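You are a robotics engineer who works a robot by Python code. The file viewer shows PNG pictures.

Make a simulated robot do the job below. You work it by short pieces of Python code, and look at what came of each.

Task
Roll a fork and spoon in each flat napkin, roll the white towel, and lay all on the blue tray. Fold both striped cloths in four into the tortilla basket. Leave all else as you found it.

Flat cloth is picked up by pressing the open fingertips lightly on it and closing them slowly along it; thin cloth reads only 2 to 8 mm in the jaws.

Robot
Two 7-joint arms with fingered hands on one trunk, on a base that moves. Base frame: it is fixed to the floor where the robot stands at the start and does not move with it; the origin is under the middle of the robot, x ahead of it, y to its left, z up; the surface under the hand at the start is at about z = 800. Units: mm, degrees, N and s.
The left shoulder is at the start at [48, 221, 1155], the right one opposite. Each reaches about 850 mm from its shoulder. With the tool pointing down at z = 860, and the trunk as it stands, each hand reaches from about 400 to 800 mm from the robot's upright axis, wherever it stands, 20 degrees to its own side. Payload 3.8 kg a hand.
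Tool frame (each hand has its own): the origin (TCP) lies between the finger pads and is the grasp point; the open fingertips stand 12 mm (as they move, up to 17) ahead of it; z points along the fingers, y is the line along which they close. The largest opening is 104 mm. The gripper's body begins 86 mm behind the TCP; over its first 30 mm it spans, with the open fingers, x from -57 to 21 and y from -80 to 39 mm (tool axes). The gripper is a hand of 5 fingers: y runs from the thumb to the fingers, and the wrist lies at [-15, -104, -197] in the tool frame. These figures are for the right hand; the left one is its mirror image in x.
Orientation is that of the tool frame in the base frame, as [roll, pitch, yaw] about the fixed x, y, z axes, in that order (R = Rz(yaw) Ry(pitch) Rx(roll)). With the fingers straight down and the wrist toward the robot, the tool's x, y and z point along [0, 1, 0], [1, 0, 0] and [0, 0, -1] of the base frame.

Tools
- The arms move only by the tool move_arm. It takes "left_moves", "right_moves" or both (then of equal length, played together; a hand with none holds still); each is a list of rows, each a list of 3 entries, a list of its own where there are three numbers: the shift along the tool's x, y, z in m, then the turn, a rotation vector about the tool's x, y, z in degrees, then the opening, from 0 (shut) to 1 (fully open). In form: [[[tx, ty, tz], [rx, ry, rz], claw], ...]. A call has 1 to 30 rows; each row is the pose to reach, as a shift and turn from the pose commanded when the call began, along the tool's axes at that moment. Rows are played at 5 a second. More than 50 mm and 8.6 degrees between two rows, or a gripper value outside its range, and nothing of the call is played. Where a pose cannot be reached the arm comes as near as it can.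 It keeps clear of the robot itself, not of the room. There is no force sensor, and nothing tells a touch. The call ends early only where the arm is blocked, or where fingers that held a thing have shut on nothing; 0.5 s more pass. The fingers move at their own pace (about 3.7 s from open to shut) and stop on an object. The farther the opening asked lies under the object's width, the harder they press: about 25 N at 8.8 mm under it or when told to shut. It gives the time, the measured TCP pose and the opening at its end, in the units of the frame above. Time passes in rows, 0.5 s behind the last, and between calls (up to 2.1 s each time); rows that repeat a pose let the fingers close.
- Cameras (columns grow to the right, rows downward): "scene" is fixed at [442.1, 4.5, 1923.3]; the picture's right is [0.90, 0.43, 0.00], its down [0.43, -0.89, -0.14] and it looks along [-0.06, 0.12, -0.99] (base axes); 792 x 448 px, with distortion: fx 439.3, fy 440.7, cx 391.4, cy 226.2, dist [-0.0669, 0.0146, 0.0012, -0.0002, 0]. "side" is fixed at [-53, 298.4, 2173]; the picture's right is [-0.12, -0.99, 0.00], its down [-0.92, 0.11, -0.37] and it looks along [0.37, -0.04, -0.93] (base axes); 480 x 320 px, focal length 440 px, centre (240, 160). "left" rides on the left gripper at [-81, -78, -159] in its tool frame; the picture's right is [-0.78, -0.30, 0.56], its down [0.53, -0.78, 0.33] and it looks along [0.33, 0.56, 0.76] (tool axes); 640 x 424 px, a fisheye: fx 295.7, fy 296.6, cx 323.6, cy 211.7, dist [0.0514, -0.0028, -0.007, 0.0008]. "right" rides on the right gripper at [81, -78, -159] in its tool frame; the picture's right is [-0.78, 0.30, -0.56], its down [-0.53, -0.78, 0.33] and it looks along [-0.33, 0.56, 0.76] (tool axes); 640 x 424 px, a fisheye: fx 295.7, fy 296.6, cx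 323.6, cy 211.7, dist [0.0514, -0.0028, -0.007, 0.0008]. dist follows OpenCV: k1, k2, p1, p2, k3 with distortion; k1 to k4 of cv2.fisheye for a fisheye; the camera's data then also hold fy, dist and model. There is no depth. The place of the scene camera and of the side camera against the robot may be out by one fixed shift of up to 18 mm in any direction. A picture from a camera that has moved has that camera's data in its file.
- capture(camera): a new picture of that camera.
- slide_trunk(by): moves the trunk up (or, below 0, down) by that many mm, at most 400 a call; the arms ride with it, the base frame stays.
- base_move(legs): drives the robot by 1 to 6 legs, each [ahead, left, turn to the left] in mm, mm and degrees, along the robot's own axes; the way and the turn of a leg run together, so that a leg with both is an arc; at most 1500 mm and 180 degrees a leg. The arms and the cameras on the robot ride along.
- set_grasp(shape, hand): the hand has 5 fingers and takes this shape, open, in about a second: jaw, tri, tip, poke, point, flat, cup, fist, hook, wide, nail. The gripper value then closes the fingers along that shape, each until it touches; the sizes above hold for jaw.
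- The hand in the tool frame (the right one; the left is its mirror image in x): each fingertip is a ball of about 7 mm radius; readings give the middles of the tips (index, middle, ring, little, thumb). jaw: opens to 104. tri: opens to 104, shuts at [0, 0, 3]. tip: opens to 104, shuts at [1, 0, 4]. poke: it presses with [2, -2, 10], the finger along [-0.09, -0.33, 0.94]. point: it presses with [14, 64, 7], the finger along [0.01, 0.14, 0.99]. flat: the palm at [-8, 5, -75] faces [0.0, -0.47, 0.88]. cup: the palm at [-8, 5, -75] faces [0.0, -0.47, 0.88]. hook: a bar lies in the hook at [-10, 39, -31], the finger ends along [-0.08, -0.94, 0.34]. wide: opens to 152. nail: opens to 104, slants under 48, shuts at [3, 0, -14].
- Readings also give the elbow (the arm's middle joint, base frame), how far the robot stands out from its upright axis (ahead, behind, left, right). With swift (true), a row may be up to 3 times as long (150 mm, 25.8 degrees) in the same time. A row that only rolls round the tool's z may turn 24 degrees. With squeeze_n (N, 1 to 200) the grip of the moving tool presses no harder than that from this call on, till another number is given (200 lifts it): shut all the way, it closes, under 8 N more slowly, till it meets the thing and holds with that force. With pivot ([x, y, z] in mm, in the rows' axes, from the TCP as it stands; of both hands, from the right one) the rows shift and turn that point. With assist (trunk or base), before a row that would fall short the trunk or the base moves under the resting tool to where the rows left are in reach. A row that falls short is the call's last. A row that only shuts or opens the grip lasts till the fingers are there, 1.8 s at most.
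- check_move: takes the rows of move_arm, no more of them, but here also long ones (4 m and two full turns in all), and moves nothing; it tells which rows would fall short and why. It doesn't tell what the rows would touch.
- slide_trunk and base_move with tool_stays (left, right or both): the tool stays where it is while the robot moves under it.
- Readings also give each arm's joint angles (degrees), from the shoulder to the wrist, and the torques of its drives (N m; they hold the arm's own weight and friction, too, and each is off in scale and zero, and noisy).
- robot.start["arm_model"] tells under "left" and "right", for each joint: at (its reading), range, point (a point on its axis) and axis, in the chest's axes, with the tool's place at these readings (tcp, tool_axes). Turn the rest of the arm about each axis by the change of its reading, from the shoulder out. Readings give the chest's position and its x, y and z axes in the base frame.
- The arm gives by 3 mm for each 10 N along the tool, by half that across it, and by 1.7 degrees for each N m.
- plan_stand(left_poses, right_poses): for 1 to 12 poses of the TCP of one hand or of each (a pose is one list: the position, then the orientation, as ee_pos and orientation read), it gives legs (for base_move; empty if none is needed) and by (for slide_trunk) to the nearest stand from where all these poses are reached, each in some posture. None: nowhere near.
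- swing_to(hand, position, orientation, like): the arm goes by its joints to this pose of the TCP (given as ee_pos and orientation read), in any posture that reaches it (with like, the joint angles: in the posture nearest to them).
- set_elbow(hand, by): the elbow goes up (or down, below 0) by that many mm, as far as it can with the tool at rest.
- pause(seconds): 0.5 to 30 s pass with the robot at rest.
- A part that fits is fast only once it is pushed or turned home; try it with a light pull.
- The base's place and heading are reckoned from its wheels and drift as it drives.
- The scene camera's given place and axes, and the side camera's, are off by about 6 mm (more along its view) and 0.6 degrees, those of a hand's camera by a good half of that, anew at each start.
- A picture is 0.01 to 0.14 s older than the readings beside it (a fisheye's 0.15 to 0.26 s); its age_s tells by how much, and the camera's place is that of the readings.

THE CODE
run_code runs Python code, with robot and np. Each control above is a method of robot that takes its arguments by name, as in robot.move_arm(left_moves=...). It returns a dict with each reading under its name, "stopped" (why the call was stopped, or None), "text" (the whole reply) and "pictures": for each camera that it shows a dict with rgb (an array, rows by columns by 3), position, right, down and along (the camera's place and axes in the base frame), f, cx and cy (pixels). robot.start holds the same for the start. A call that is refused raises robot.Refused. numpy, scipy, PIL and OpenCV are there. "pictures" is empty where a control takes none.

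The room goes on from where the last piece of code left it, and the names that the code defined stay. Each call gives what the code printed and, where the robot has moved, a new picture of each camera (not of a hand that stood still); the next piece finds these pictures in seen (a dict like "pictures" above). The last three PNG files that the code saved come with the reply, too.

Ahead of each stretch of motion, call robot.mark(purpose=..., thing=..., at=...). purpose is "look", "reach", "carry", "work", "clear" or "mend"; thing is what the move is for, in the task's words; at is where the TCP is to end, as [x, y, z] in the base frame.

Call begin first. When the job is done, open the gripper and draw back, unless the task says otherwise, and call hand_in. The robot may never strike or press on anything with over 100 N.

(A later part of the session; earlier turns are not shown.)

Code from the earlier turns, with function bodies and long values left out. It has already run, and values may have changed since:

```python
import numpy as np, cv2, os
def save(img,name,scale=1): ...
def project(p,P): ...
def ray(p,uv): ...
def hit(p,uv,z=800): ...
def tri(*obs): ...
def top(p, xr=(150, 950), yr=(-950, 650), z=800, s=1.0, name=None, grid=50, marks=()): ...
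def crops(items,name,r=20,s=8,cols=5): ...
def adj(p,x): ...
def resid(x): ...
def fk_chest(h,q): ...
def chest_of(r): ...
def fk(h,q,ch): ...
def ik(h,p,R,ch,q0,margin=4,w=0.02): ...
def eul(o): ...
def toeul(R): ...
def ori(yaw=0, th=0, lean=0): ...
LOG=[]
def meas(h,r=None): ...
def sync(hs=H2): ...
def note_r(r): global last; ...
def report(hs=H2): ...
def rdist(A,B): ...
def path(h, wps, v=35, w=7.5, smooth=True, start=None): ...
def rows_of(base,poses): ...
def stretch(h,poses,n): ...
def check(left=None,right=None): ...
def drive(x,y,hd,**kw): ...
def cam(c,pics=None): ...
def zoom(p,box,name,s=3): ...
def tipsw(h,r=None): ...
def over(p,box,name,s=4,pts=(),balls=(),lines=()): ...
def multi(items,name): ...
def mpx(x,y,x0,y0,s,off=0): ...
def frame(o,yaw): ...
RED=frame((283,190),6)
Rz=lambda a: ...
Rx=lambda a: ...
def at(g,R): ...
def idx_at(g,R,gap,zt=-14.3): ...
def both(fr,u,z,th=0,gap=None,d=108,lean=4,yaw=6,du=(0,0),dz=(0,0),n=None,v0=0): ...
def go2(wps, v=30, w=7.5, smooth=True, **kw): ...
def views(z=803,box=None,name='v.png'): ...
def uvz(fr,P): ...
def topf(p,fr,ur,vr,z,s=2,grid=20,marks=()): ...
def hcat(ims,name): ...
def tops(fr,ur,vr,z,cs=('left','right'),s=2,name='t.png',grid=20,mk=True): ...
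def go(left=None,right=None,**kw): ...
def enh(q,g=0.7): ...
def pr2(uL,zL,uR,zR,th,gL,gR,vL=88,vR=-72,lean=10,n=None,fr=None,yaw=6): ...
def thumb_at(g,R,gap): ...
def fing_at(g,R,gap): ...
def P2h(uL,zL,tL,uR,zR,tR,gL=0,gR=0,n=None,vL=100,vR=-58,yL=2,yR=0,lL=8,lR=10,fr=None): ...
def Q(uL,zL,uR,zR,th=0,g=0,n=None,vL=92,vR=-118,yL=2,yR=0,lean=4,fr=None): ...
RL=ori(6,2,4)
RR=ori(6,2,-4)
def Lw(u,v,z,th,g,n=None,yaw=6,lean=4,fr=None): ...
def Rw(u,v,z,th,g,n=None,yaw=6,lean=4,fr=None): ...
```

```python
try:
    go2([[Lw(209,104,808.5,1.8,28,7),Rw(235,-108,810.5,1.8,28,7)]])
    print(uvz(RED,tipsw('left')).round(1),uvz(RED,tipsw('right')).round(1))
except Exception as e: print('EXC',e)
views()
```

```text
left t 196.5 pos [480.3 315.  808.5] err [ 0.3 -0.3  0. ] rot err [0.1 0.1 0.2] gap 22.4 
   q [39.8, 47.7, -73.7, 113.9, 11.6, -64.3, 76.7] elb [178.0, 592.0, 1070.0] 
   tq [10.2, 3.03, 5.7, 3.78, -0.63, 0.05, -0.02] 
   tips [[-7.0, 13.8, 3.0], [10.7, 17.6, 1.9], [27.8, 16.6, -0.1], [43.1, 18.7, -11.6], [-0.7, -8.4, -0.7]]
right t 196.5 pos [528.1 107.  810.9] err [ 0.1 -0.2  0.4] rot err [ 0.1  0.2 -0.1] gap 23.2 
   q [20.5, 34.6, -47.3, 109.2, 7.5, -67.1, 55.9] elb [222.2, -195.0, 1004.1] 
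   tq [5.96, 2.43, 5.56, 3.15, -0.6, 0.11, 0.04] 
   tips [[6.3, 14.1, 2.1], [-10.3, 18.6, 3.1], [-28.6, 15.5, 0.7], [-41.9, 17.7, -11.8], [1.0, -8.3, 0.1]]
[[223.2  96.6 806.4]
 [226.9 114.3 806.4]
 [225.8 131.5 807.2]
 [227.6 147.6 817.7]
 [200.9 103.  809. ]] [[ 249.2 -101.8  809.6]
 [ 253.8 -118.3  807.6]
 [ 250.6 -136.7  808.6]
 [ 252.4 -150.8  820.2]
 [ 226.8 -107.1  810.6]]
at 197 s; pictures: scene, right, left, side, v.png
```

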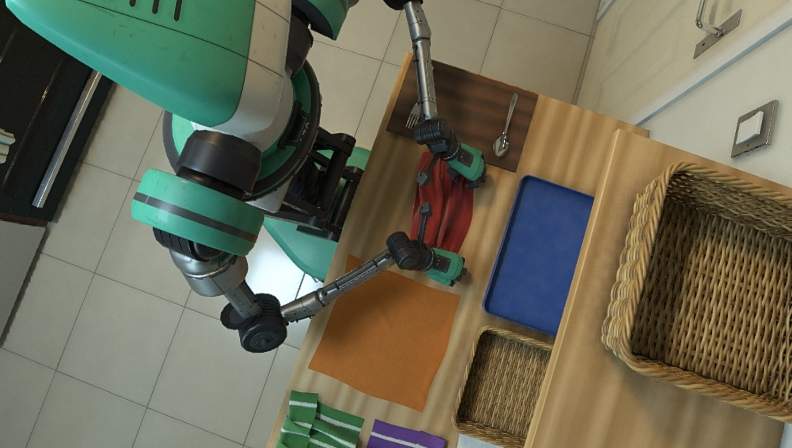

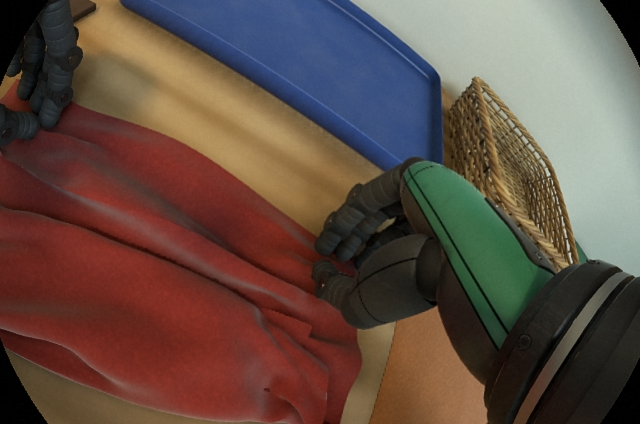

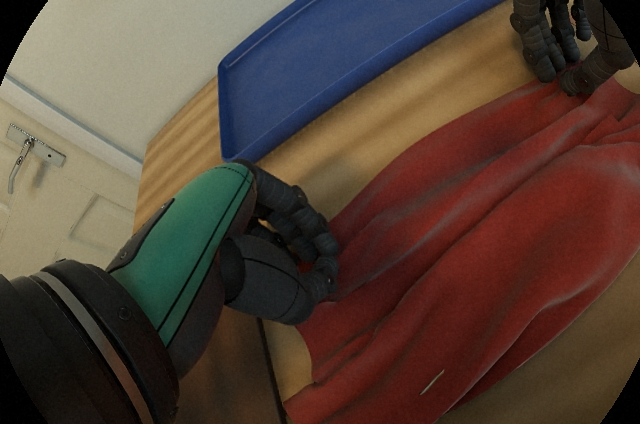

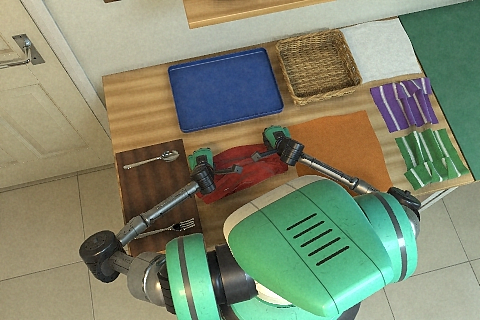

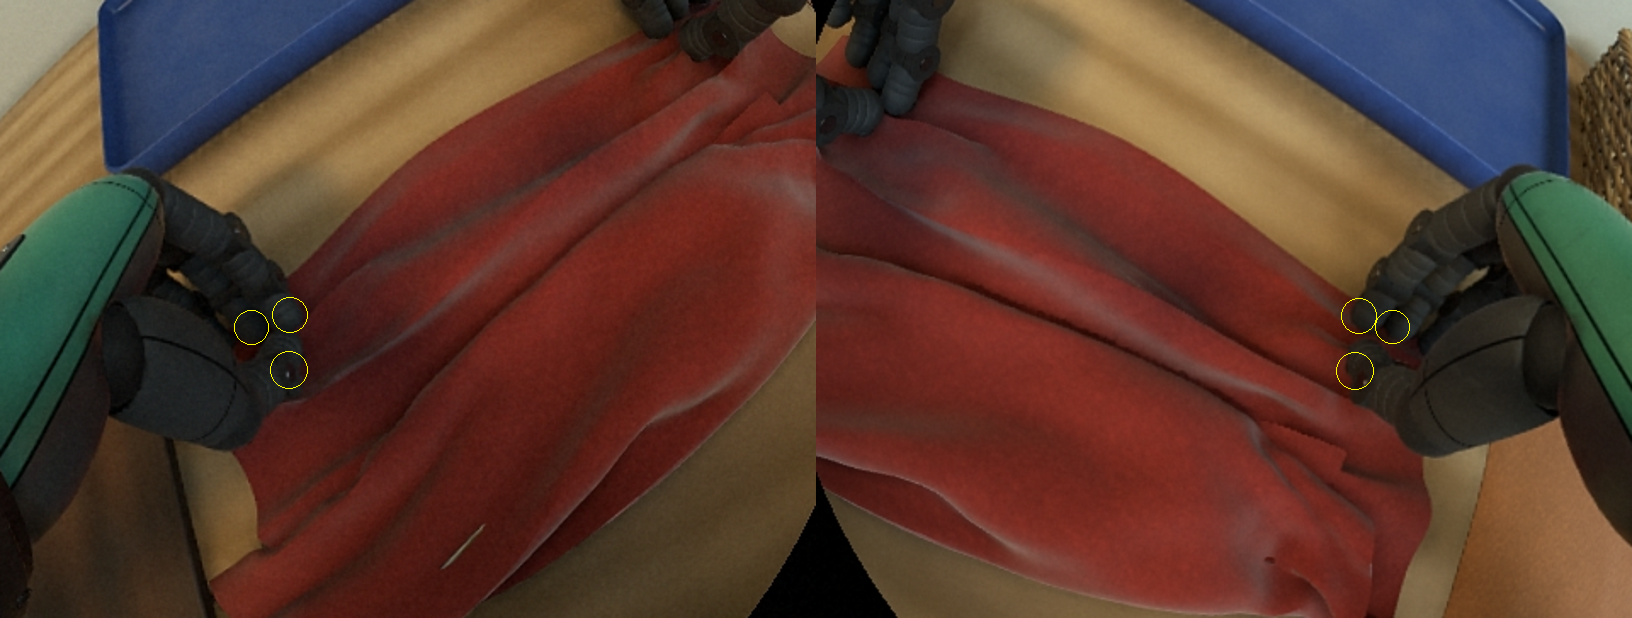

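```python
tops(RED,(100,290),(-190,200),810,cs=('left','right'),s=2.2,name='t2.png',grid=20)
pl=cam('left'); pr=cam('right')
multi([(pl,(230,180,430,400),4),(pr,(210,180,410,400),4)],'z.png')
multi([(pr,(0,40,200,220),4),(pl,(450,20,640,200),4)],'z2.png')
```

```text
at 197 s; pictures: t2.png, z.png, z2.png
```

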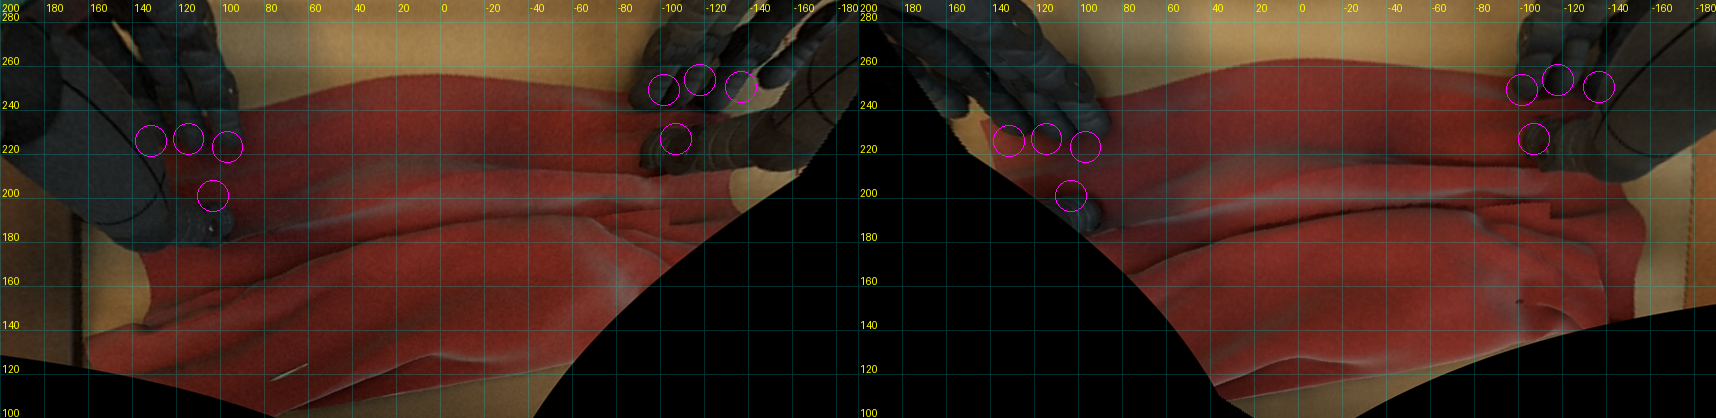

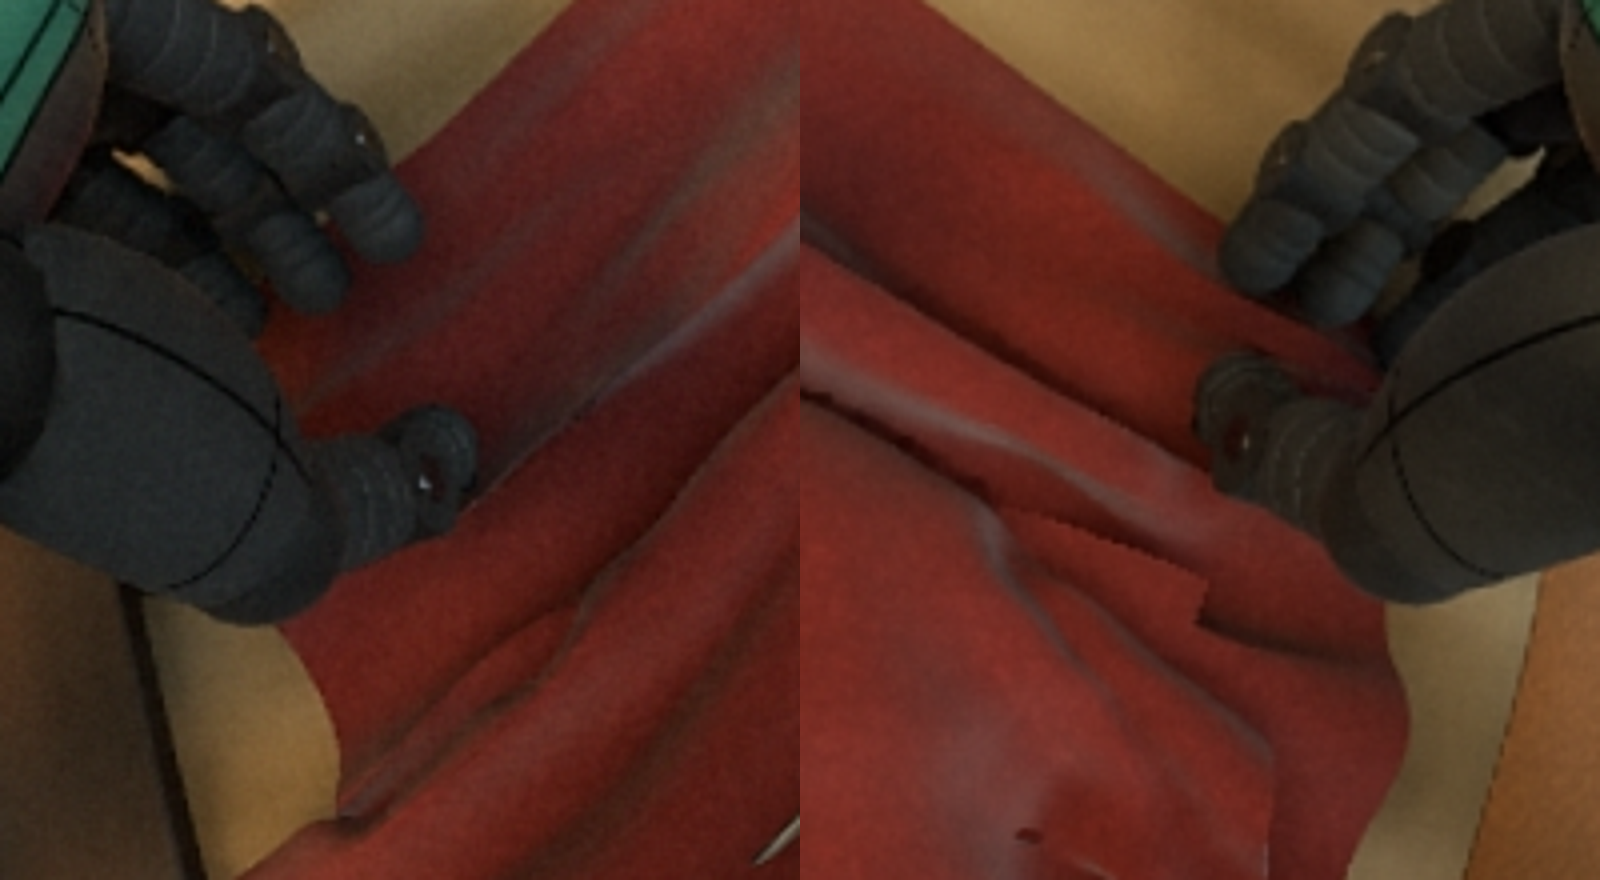

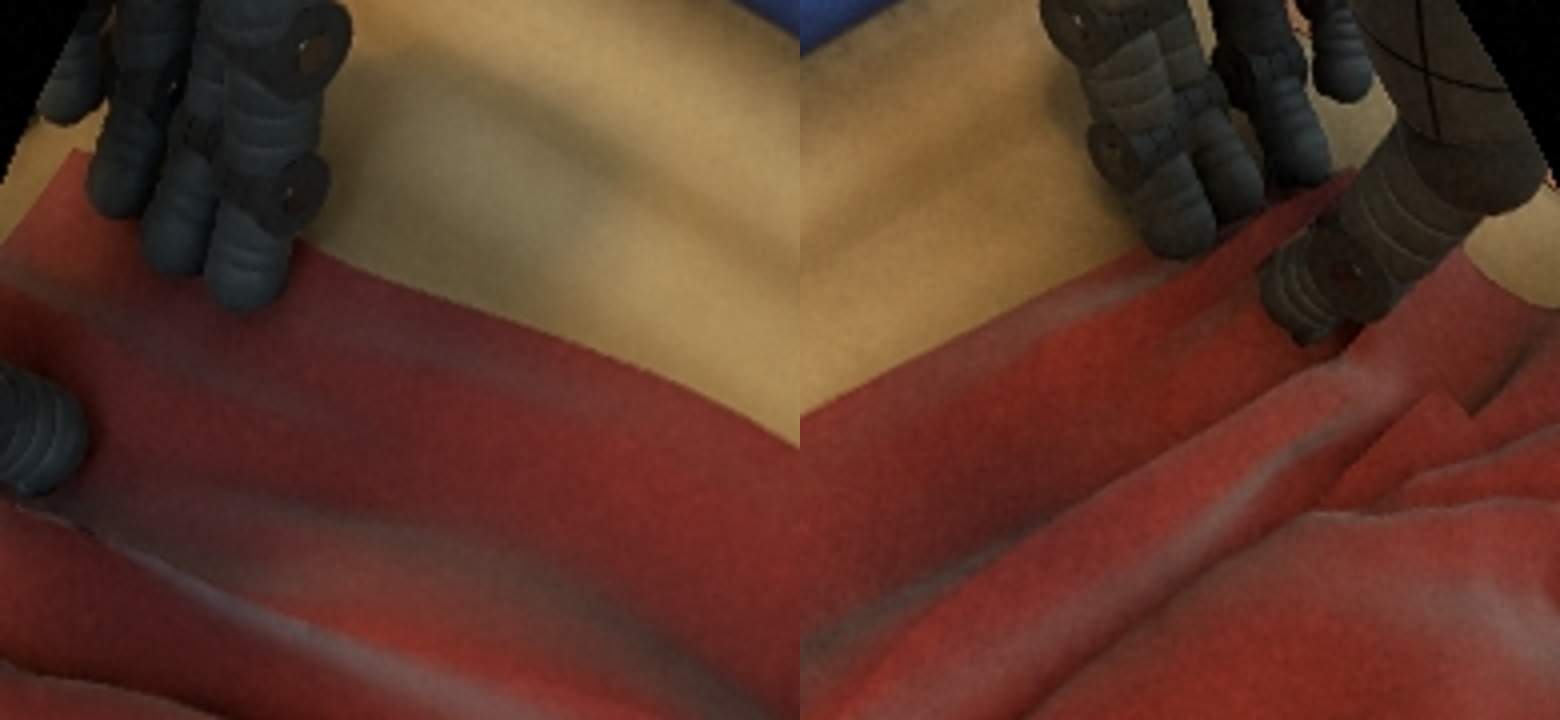

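```python
r=robot.capture(camera='left'); print(r['text'][:1500])
for L_ in LOG:
    print(L_['t'],L_['left_shape'],np.round(uvz(RED,L_['left_ee_pos'])).tolist(),L_['left_finger_gap'],np.array(L_['left_fingertips'])[[0,1,4],1:].tolist(),'|',np.round(uvz(RED,L_['right_ee_pos'])).tolist(),L_['right_finger_gap'],np.array(L_['right_fingertips'])[[0,1,4],1:].tolist())
```

```text
.6, -47.7], [-18.1, -15.2]] | [74.0, -156.0, 1025.0] 69.2 [[40.3, 4.5], [40.5, 3.6], [-40.9, 3.2]]
41.4 nail [96.0, -18.0, 810.0] 0.0 [[5.0, -14.3], [-3.2, -55.5], [-5.1, -16.1]] | [73.0, -156.0, 1025.0] 69.2 [[40.3, 4.5], [40.5, 3.6], [-40.9, 3.2]]
42.8 nail [94.0, -17.0, 814.0] 0.0 [[5.0, -14.3], [-3.2, -55.5], [-5.1, -16.1]] | [74.0, -156.0, 1025.0] 69.2 [[40.3, 4.5], [40.5, 3.6], [-40.9, 3.2]]
45.3 nail [90.0, -10.0, 799.0] 45.6 [[30.0, -13.7], [-3.9, -46.7], [-30.9, -15.5]] | [73.0, -156.0, 1025.0] 69.2 [[40.3, 4.5], [40.5, 3.6], [-40.9, 3.2]]
48.5 nail [114.0, 299.0, 821.0] 21.7 [[18.1, -14.0], [-3.9, -46.7], [-18.7, -14.9]] | [73.0, -156.0, 1025.0] 69.2 [[40.3, 4.5], [40.5, 3.6], [-40.9, 3.2]]
51.8 nail [114.0, 296.0, 799.0] 5.3 [[8.4, -13.8], [-4.3, -53.8], [-10.3, -16.5]] | [73.0, -156.0, 1025.0] 69.2 [[40.3, 4.5], [40.5, 3.6], [-40.9, 3.2]]
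53.0 nail [114.0, 294.0, 831.0] 2.7 [[8.4, -13.8], [-1.9, -58.7], [-9.7, -16.1]] | [73.0, -156.0, 1025.0] 69.2 [[40.3, 4.5], [40.5, 3.6], [-40.9, 3.2]]
56.4 nail [82.0, 6.0, 801.0] 3.0 [[8.4, -13.8], [-2.4, -57.5], [-9.7, -16.1]] | [73.0, -156.0, 1025.0] 69.2 [[40.3, 4.5], [40.5, 3.6], [-40.9, 3.2]]
59.1 nail [78.0, 7.0, 830.0] 24.3 [[20.1, -13.9], [-4.4, -46.7], [-19.3, -15.1]] | [73.0, -156.0, 1025.0] 69.2 [[40.3, 4.5], [40.5, 3.6], [-40.9, 3.2]]
61.1 nail [29.0, 115.0, 865.0] 24.3 [[20.1, -13.9], [-4.4, -46.7], [-20.4, -15.0]] | [30.0, -115.0, 865.0] 59.3 [[37.2, 3.7], [36.8, 3.9], [-38.4, 2.9]]
62.0 jaw [30.0, 115.0, 864.0] 99.2 [[58.6, 2.8], [51.5, 3.3], [-58.3, 1.3]] | [30.0, -115.0, 866.0] 59.3 [[37.2, 3.7], [36.8, 3.9], [-38.4, 2.9]]
65.1 jaw [26.0, 111.0, 826.0] 29.3 [[22.1, 3.4], [22.2, 4.1], [-22.2, 3.0]] | [27.0, -108.0, 828.0] 30.4 [[20.5, 4.5], [21.9, 3.3], [-19.5, 1.9]]
65.5 jaw [26.0, 111.0, 826.0] 29.6 [[22.1, 3.4], [22.2, 4.1], [-23.0, 3.1]] | [27.0, -109.0, 827.0] 31.5 [[21.4, 4.5], [21.9, 3.3], [-23.1, 3.0]]
68.2 jaw [26.0, 111.0, 826.0] 29.6 [[22.1, 3.4], [22.2, 4.1], [-23.0, 3.1]] | [120.0, -356.0, 960.0] 31.5 [[21.4, 4.5], [21.9, 3.3], [-23.1, 3.0]]
72.7 jaw [26.0, 110.0, 826.0] 29.6 [[22.1, 3.4], [22.2, 4.1], [-23.0, 3.1]] | [85.0, -310.0, 950.0] 31.5 [[21.4, 4.5], [21.9, 3.3], [-23.1, 3.0]]
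75.5 jaw [24.0, 106.0, 813.0] 29.6 [[22.1, 3.4], [22.2, 4.1], [-23.0, 3.1]] | [24.0, -106.0, 814.0] 31.5 [[21.4, 4.5], [21.9, 3.3], [-23.1, 3.0]]
76.1 jaw [24.0, 106.0, 811.0] 30.0 [[22.1, 3.4], [22.2, 4.1], [-23.0, 3.1]] | [24.0, -106.0, 813.0] 31.5 [[21.4, 4.5], [21.9, 3.3], [-23.1, 3.0]]
78.7 jaw [38.0, 106.0, 809.0] 4.2 [[9.1, 4.0], [4.6, 2.6], [-1.7, -0.4]] | [38.0, -106.0, 811.0] 8.4 [[11.3, 3.1], [8.2, 2.2], [-3.4, -0.1]]
81.6 jaw [128.0, 107.0, 832.0] 1.9 [[8.3, 4.3], [4.6, 2.6], [-2.3, 0.2]] | [128.0, -107.0, 832.0] 3.8 [[9.6, 3.6], [6.2, 2.5], [-2.5, 1.1]]
85.8 jaw [150.0, 108.0, 874.0] 33.8 [[23.4, 4.8], [24.5, 3.7], [-24.3, 3.0]] | [150.0, -109.0, 875.0] 32.7 [[24.7, 4.4], [24.4, 3.4], [-25.1, 2.9]]
88.0 jaw [110.0, -3.0, 812.0] 44.1 [[29.3, 4.1], [29.6, 4.3], [-29.5, 3.0]] | [125.0, -246.0, 874.0] 32.7 [[24.7, 4.4], [24.4, 3.4], [-25.1, 2.9]]
91.2 jaw [126.0, -3.0, 811.0] 9.1 [[10.5, 3.7], [10.2, 2.2], [-7.0, 1.7]] | [125.0, -246.0, 874.0] 32.7 [[24.7, 4.4], [24.4, 3.4], [-25.1, 2.9]]
94.9 jaw [176.0, -4.0, 846.0] 4.6 [[10.5, 3.7], [6.8, 2.2], [-2.6, 1.1]] | [125.0, -246.0, 874.0] 32.7 [[24.7, 4.4], [24.4, 3.4], [-25.1, 2.9]]
99.4 jaw [200.0, -3.0, 871.0] 41.4 [[27.7, 4.7], [28.0, 3.7], [-27.6, 2.5]] | [125.0, -246.0, 875.0] 32.7 [[24.7, 4.4], [24.4, 3.4], [-25.1, 2.9]]
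102.0 jaw [200.0, -3.0, 872.0] 41.8 [[27.7, 4.7], [28.0, 3.7], [-27.6, 2.5]] | [226.0, -245.0, 876.0] 32.7 [[24.7, 4.4], [24.4, 3.4], [-25.1, 2.9]]
103.4 jaw [178.0, 100.0, 862.0] 31.5 [[21.7, 4.1], [23.1, 3.7], [-22.1, 2.9]] | [226.0, -246.0, 875.0] 32.7 [[24.7, 4.4], [24.4, 3.4], [-25.1, 2.9]]
106.9 jaw [189.0, 98.0, 814.0] 0.0 [[2.8, 4.8], [0.7, 5.5], [-8.7, 4.7]] | [226.0, -245.0, 875.0] 32.7 [[24.7, 4.4], [24.4, 3.4], [-25.1, 2.9]]
109.3 jaw [221.0, 98.0, 842.0] 0.0 [[2.8, 4.8], [0.7, 5.5], [-8.7, 4.7]] | [226.0, -245.0, 875.0] 32.7 [[24.7, 4.4], [24.4, 3.4], [-25.1, 2.9]]
112.9 jaw [239.0, 98.0, 846.0] 31.2 [[23.1, 5.2], [23.7, 4.0], [-24.8, 3.7]] | [226.0, -245.0, 875.0] 32.7 [[24.7, 4.4], [24.4, 3.4], [-25.1, 2.9]]
114.9 jaw [195.0, 88.0, 872.0] 66.9 [[39.9, 4.9], [39.6, 3.1], [-41.0, 2.6]] | [196.0, -96.0, 872.0] 66.5 [[38.6, 4.0], [40.1, 4.7], [-40.5, 2.7]]
117.1 jaw [201.0, 2.0, 815.0] 50.5 [[32.1, 3.9], [32.8, 3.8], [-33.0, 2.8]] | [141.0, -245.0, 872.0] 60.4 [[36.7, 4.1], [37.7, 3.6], [-37.5, 2.9]]
119.8 jaw [198.0, 2.0, 814.0] 3.4 [[8.3, 4.2], [7.7, 2.9], [-3.9, 1.1]] | [141.0, -245.0, 872.0] 60.4 [[36.7, 4.1], [37.7, 3.6], [-37.5, 2.9]]
121.7 jaw [151.0, 2.0, 828.0] 3.0 [[8.3, 4.2], [7.7, 2.9], [-3.9, 1.1]] | [141.0, -245.0, 872.0] 60.4 [[36.7, 4.1], [37.7, 3.6], [-37.5, 2.9]]
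129.0 jaw [161.0, 8.0, 857.0] 48.3 [[32.2, 4.6], [32.1, 4.5], [-33.3, 2.7]] | [141.0, -245.0, 872.0] 60.4 [[36.7, 4.1], [37.7, 3.6], [-37.5, 2.9]]
130.6 jaw [162.0, 93.0, 862.0] 60.8 [[37.2, 4.4], [36.7, 4.6], [-38.4, 3.2]] | [164.0, -74.0, 865.0] 69.9 [[42.0, 4.3], [42.6, 4.2], [-43.8, 3.0]]
131.8 jaw [140.0, 88.0, 812.0] 51.7 [[33.1, 3.8], [32.8, 4.1], [-34.1, 3.3]] | [164.0, -72.0, 816.0] 71.4 [[43.5, 3.2], [43.0, 4.0], [-43.8, 3.0]]
134.5 jaw [148.0, 88.0, 812.0] 16.7 [[14.3, 3.0], [14.0, 3.9], [-12.7, 1.3]] | [142.0, -72.0, 818.0] 32.7 [[24.5, 4.4], [24.9, 4.9], [-21.7, 3.3]]
138.3 jaw [178.0, 88.0, 832.0] 0.0 [[5.6, 5.1], [1.7, 3.0], [-7.6, 4.5]] | [168.0, -72.0, 835.0] 20.5 [[17.3, 4.0], [16.4, 4.2], [-16.6, 2.7]]
143.3 jaw [163.0, 108.0, 848.0] 68.8 [[41.8, 3.6], [41.8, 4.6], [-43.1, 3.4]] | [130.0, -60.0, 858.0] 47.9 [[31.1, 4.1], [30.5, 4.3], [-32.0, 2.0]]
145.0 jaw [164.0, 100.0, 812.0] 87.8 [[50.8, 3.8], [50.9, 4.4], [-51.4, 3.1]] | [129.0, -61.0, 831.0] 47.9 [[31.1, 4.1], [30.5, 4.3], [-32.0, 2.0]]
149.9 jaw [164.0, 100.0, 810.0] 10.3 [[10.4, 3.3], [11.4, 3.0], [-4.6, 0.1]] | [143.0, -60.0, 822.0] 9.9 [[12.2, 2.9], [10.9, 3.9], [-8.4, 1.9]]
155.0 jaw [217.0, 100.0, 830.0] 9.5 [[10.4, 3.3], [11.4, 3.0], [-4.6, 0.1]] | [218.0, -57.0, 832.0] 0.0 [[3.5, 2.6], [4.1, 5.3], [-13.2, 3.8]]
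162.2 jaw [246.0, 98.0, 850.0] 30.8 [[22.1, 3.7], [23.2, 3.9], [-22.8, 2.9]] | [238.0, -115.0, 850.0] 29.6 [[22.2, 4.6], [22.3, 3.5], [-23.0, 2.8]]
163.6 jaw [235.0, 92.0, 810.0] 31.2 [[22.1, 3.7], [22.4, 4.4], [-22.8, 2.9]] | [216.0, -117.0, 812.0] 30.8 [[22.2, 4.6], [22.3, 3.5], [-23.0, 2.8]]
166.1 jaw [221.0, 91.0, 809.0] 3.8 [[7.2, 3.5], [6.3, 1.6], [3.1, -2.2]] | [201.0, -118.0, 811.0] 5.3 [[9.1, 3.5], [7.3, 1.3], [4.3, -2.6]]
168.6 jaw [282.0, 98.0, 810.0] 29.3 [[22.0, 4.4], [23.1, 3.9], [-22.1, 2.8]] | [283.0, -112.0, 813.0] 30.4 [[21.2, 3.6], [23.9, 3.3], [-23.3, 3.1]]
171.5 jaw [299.0, 98.0, 810.0] 0.0 [[5.7, 5.6], [4.6, 3.6], [-2.5, 3.6]] | [297.0, -111.0, 810.0] 4.2 [[8.3, 3.7], [7.5, 2.2], [3.7, -1.8]]
174.3 jaw [296.0, 97.0, 816.0] 0.0 [[1.9, 3.0], [2.7, 1.3], [13.0, -1.7]] | [295.0, -112.0, 818.0] 0.8 [[7.9, 3.0], [6.1, 2.1], [4.3, -2.0]]
177.4 jaw [282.0, 96.0, 811.0] 32.3 [[23.6, 4.1], [24.3, 3.5], [-25.4, 2.6]] | [295.0, -112.0, 818.0] 0.0 [[3.1, 4.2], [-1.5, 3.8], [0.6, 0.7]]
180.1 jaw [296.0, 95.0, 808.0] 3.4 [[8.2, 3.4], [5.3, 1.5], [3.5, -1.8]] | [295.0, -112.0, 818.0] 0.0 [[3.1, 4.2], [-1.5, 3.8], [0.6, 0.7]]
185.5 jaw [282.0, 97.0, 844.0] 0.0 [[5.9, 3.7], [4.0, 4.3], [-3.9, 2.1]] | [281.0, -112.0, 845.0] 0.0 [[5.5, 5.6], [2.7, 3.8], [-3.7, 1.9]]
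188.0 jaw [171.0, 103.0, 813.0] 2.7 [[9.0, 3.9], [9.2, 3.7], [-9.8, 3.2]] | [184.0, -112.0, 815.0] 2.3 [[9.0, 4.7], [8.3, 4.7], [-8.9, 2.6]]
189.6 jaw [116.0, 102.0, 812.0] 4.2 [[9.0, 3.9], [9.2, 3.7], [-9.8, 3.2]] | [122.0, -112.0, 815.0] 3.4 [[9.0, 3.3], [8.3, 4.7], [-8.9, 2.6]]
192.4 jaw [210.0, 104.0, 810.0] 57.8 [[37.1, 4.2], [37.1, 3.6], [-38.0, 3.2]] | [236.0, -108.0, 813.0] 61.2 [[35.8, 3.9], [37.3, 3.6], [-38.3, 3.0]]
196.5 jaw [209.0, 104.0, 808.0] 22.4 [[13.8, 3.0], [17.6, 1.9], [-8.4, -0.7]] | [235.0, -108.0, 811.0] 23.2 [[14.1, 2.1], [18.6, 3.1], [-8.3, 0.1]]
at 197 s; pictures: none, as the robot has not moved
```

```python
r=robot.capture(camera='left'); print({k:v for k,v in r.items() if k not in('pictures','text')}); print(r['text'][:600]); print(r['pictures']['left'].get('age_s'))
```

```text
{'stopped': None, 'taken': ''}
taken
0.235
at 197 s; pictures: none, as the robot has not moved
```

```python
robot.mark(purpose='mend',thing='red napkin',at=list(RED(285,0,810)))
try:
    go2([[Lw(214,104,809,1.5,28,1),Rw(239,-108,811.3,1.5,28,1)],[Lw(283,102,809.3,1.5,28,6),Rw(292,-110,811.5,1.5,28,6)]])
    print(uvz(RED,tipsw('left')).round(1),uvz(RED,tipsw('right')).round(1))
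except Exception as e: print('EXC',e)
views()
tops(RED,(100,350),(-190,200),806,cs=('left','right'),s=2.2,name='t2.png',grid=20)
```

```text
left t 198.8 pos [553.1 321.  810. ] err [-0.7 -0.   0.7] rot err [-0.   0.1  0.1] gap 28.1 
   q [45.4, 40.2, -71.1, 99.1, 19.2, -59.6, 68.3] elb [214.0, 566.0, 1067.8] 
   tq [12.48, 2.78, 6.28, 3.33, -0.61, 0.3, -0.06] 
   tips [[-5.8, 20.5, 4.1], [11.7, 22.4, 4.4], [27.6, 22.4, 0.4], [44.0, 24.3, -11.7], [-0.4, -22.3, 2.4]]
right t 198.8 pos [585.3 111.4 812.6] err [0.4 0.3 1.1] rot err [ 0.2  0.  -0.1] gap 15.2 
   q [28.4, 30.0, -47.3, 97.4, 12.3, -63.9, 51.2] elb [256.0, -169.7, 1010.0] 
   tq [7.76, 1.48, 5.89, 2.27, -0.59, 0.08, -0.06] 
   tips [[6.2, 15.3, 4.3], [-10.7, 15.1, 3.7], [-27.7, 10.1, -0.2], [-41.6, 11.3, -11.9], [0.4, -14.9, 2.8]]
[[302.9  96.  806.8]
 [304.8 113.5 805.3]
 [304.7 129.6 808.2]
 [306.3 146.8 819.2]
 [260.1 101.4 807.1]] [[ 307.8 -103.3  809.2]
 [ 307.6 -120.2  808.5]
 [ 302.5 -137.4  811. ]
 [ 303.4 -152.1  821.7]
 [ 277.6 -109.1  809.4]]
at 199 s; pictures: scene, right, left, side, v.png, t2.png
```

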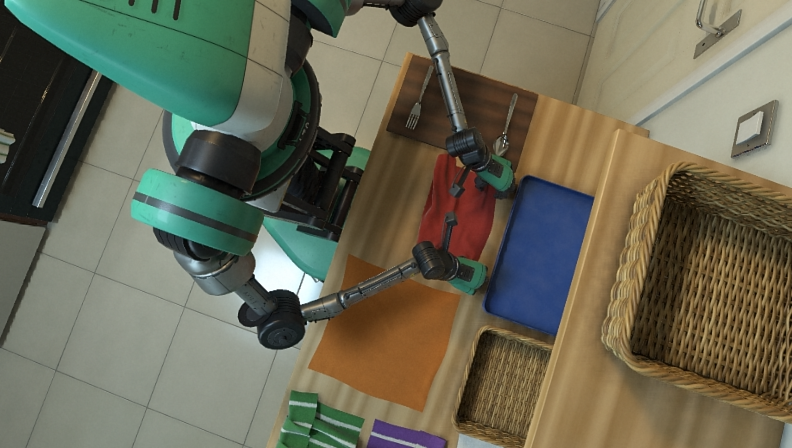

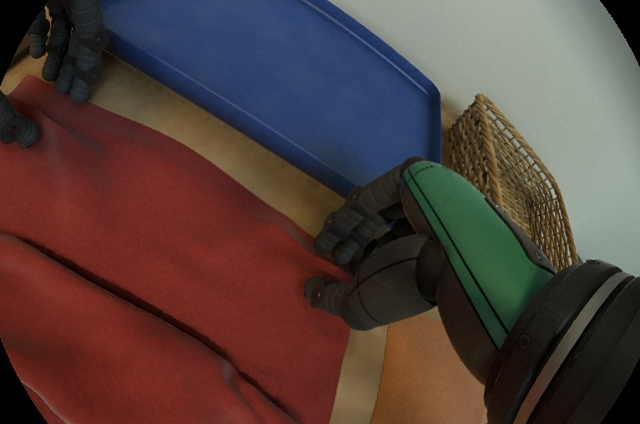

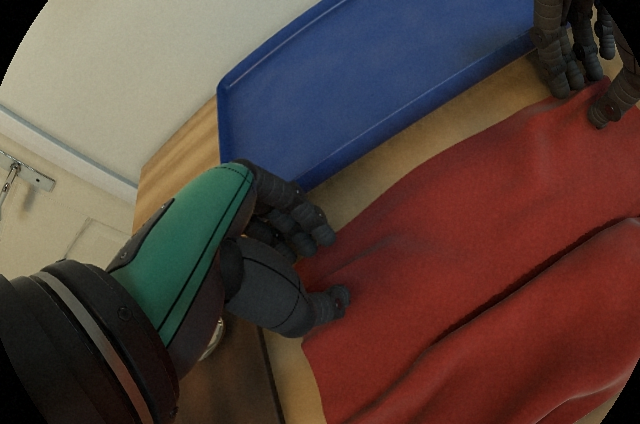

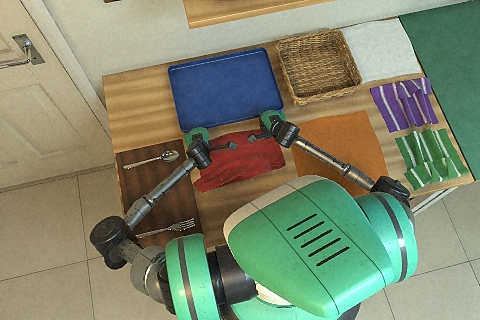

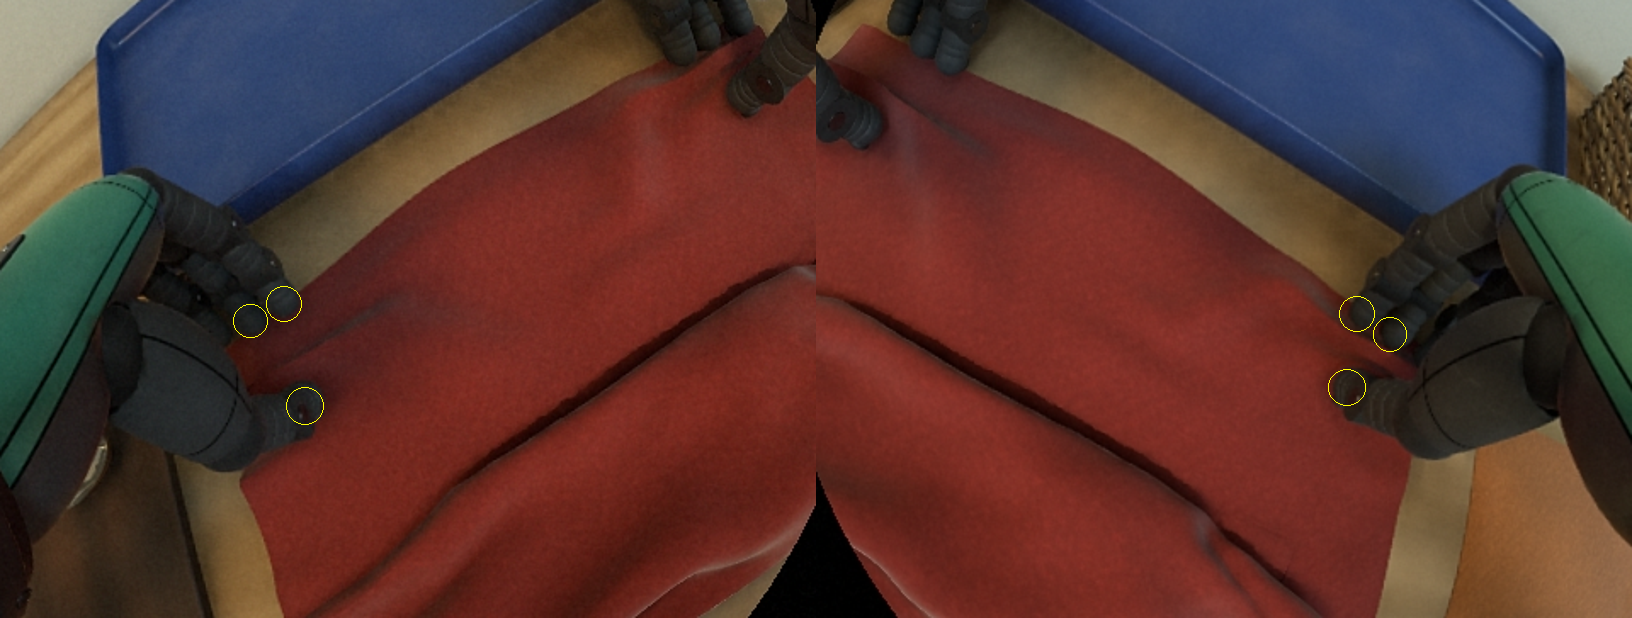

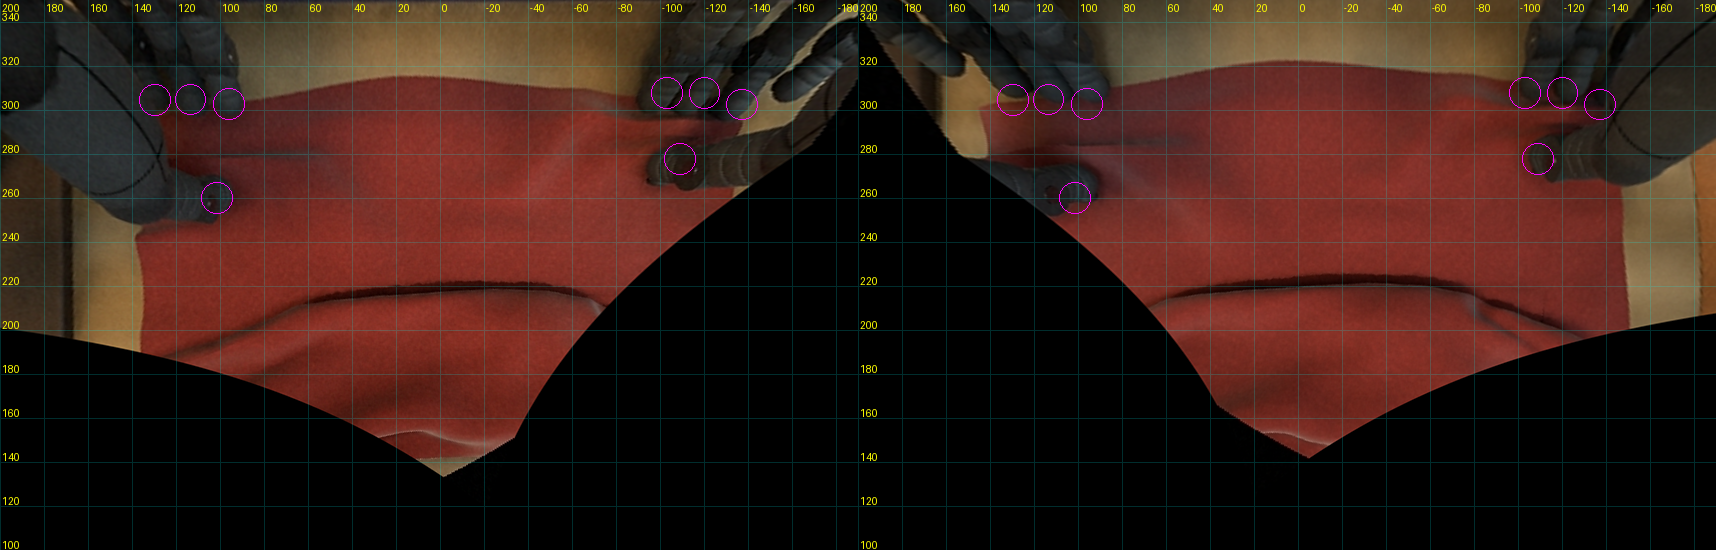

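```python
robot.mark(purpose='mend',thing='red napkin',at=list(RED(256,0,810)))
try:
    go2([[Lw(282,102,820,1.5,28,1),Rw(291,-110,822,1.5,28,1)],[Lw(254,102,820,1.2,64,7),Rw(259,-110,822,1.2,64,7)],[Lw(254,102,809.6,1.2,64,3),Rw(259,-110,811.8,1.2,64,3)]])
    print(uvz(RED,tipsw('left')).round(1),uvz(RED,tipsw('right')).round(1))
    go2([[Lw(254,102,809.6,1.8,32,8),Rw(259,-110,811.8,1.8,32,8)]])
    print(uvz(RED,tipsw('left')).round(1),uvz(RED,tipsw('right')).round(1))
except Exception as e: print('EXC',e)
views()
```

```text
left t 201.4 pos [525.3 317.9 810.2] err [ 0.4 -0.1  0.6] rot err [ 0.  -0.3  0.1] gap 63.1 
   q [43.7, 43.4, -72.4, 105.5, 16.6, -61.6, 72.0] elb [201.1, 578.0, 1069.0] 
   tq [11.23, 1.88, 6.15, 3.11, -0.68, 0.18, 0.01] 
   tips [[-6.1, 39.8, 3.6], [11.3, 37.9, 3.7], [28.6, 39.8, -0.2], [42.6, 41.3, -12.3], [0.3, -39.8, 3.0]]
right t 201.4 pos [552.5 107.8 813. ] err [0.4 0.1 1.2] rot err [-0.   0.1 -0.1] gap 65.0 
   q [24.0, 32.9, -47.0, 104.6, 10.3, -66.5, 53.5] elb [237.1, -185.1, 1006.0] 
   tq [7.0, 1.76, 5.57, 2.81, -0.48, 0.01, -0.04] 
   tips [[6.1, 38.7, 4.1], [-10.6, 39.0, 3.6], [-27.8, 39.8, 1.5], [-42.5, 42.3, -12.8], [-0.5, -40.4, 3.9]]
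[[294.2  95.6 808.1]
 [292.3 113.  806.7]
 [294.1 130.5 809.4]
 [295.3 145.3 820.6]
 [214.6 101.9 806.1]] [[ 298.2 -103.6  810.1]
 [ 298.5 -120.3  809.4]
 [ 299.3 -137.6  810.3]
 [ 301.5 -153.3  823.6]
 [ 219.1 -110.1  808.3]]
left t 203.5 pos [525.4 317.8 809.3] err [ 0.5 -0.2 -0.3] rot err [-0.   0.3  0.1] gap 28.9 
   q [43.7, 43.3, -72.4, 105.3, 16.5, -61.6, 72.0] elb [200.8, 578.0, 1067.9] 
   tq [11.63, 2.52, 6.49, 3.51, -0.73, 0.26, 0.0] 
   tips [[-6.5, 17.4, 3.5], [10.8, 20.8, 3.4], [27.4, 19.9, -0.1], [42.6, 21.7, -12.0], [-1.2, -8.1, 0.3]]
right t 203.5 pos [552.8 108.  811.7] err [ 0.7  0.3 -0.1] rot err [ 0.1  0.3 -0.1] gap 27.4 
   q [23.8, 32.9, -47.0, 104.7, 9.8, -66.0, 53.8] elb [235.9, -186.2, 1004.9] 
   tq [6.88, 1.77, 6.21, 3.42, -0.67, 0.17, 0.03] 
   tips [[5.7, 17.8, 2.7], [-11.1, 19.5, 2.8], [-27.2, 20.2, -0.6], [-42.4, 21.8, -11.7], [1.1, -9.4, 0.2]]
[[271.9  95.1 806.7]
 [275.3 112.3 805.7]
 [274.3 129.1 808. ]
 [275.8 145.1 818.9]
 [246.3 100.5 808.9]] [[ 277.6 -103.9  809.9]
 [ 279.3 -120.7  808.6]
 [ 279.9 -137.   810.9]
 [ 281.2 -152.9  820.9]
 [ 250.4 -108.6  811.3]]
at 204 s; pictures: scene, right, left, side, v.png
```

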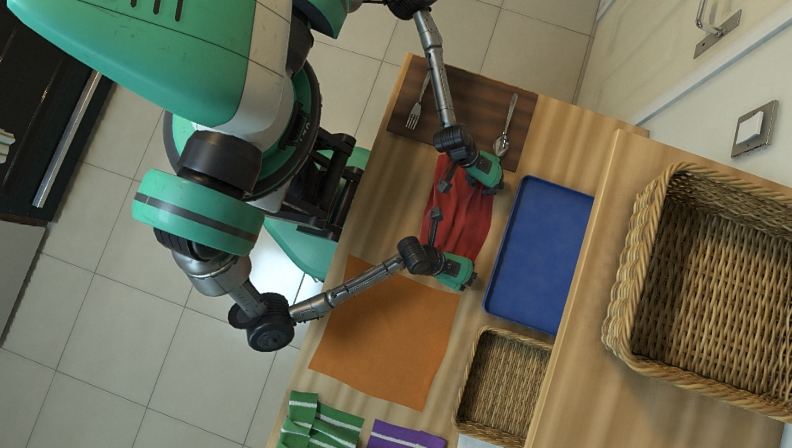

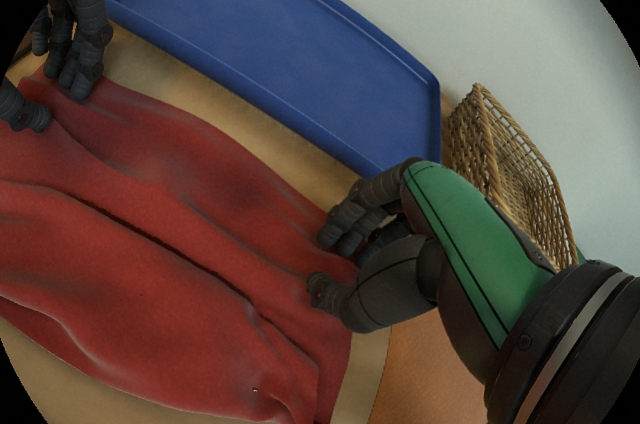

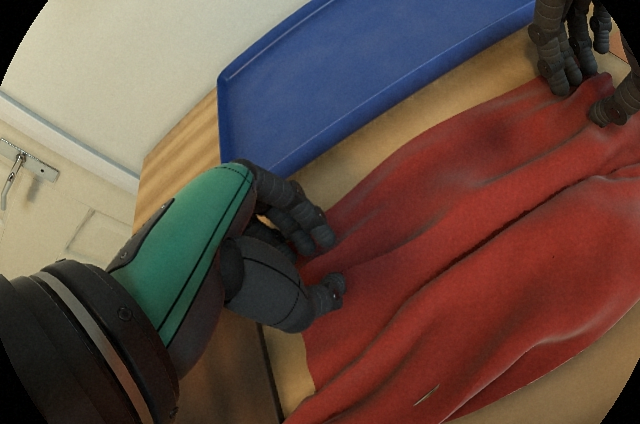

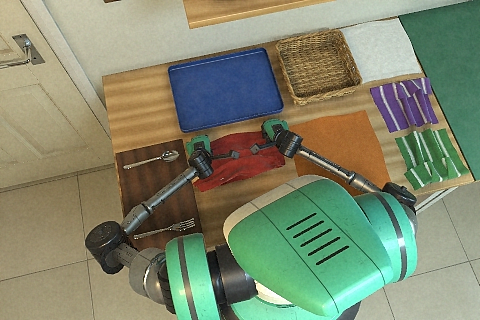

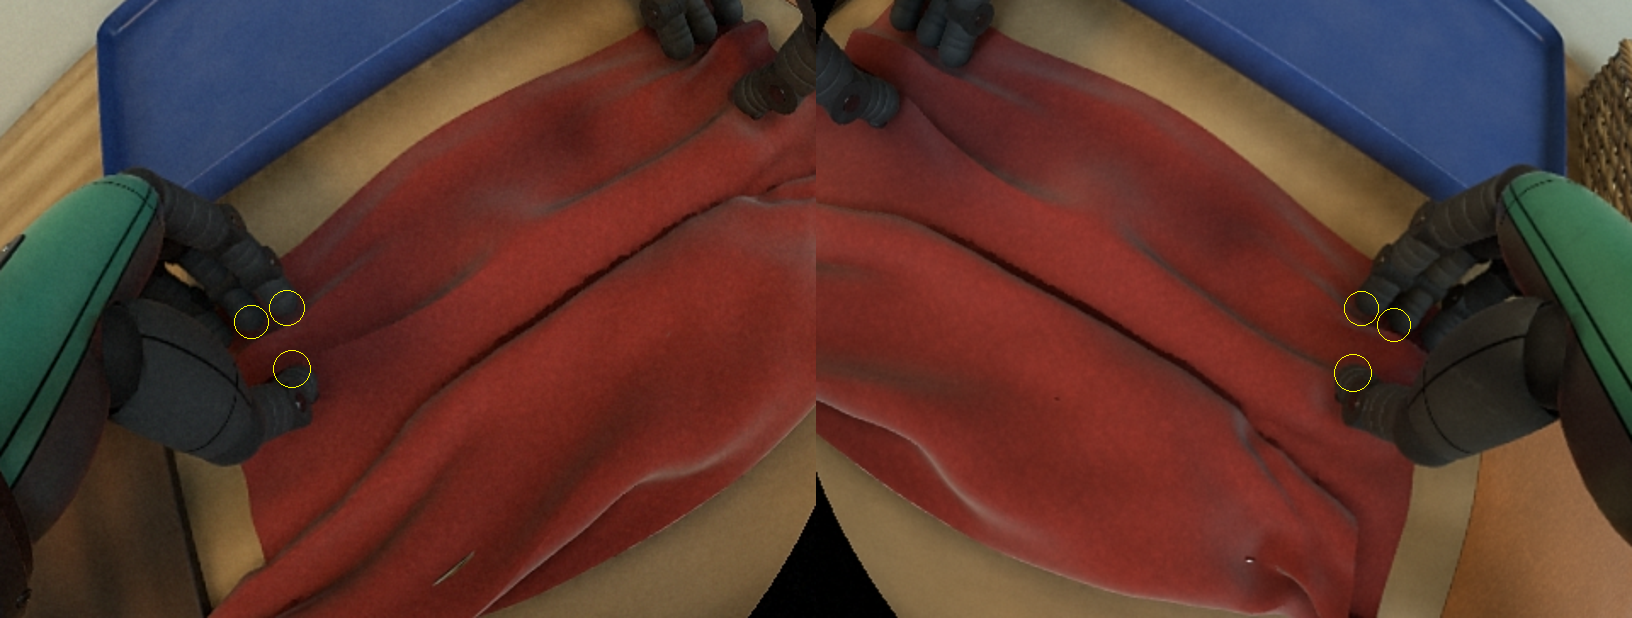

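```python
pl=cam('left'); pr=cam('right')
multi([(pl,(250,180,410,340),5),(pr,(230,180,390,340),5)],'z.png')
multi([(pr,(0,30,160,190),5),(pl,(480,20,640,180),5)],'z2.png')
```

```text
at 204 s; pictures: z.png, z2.png
```

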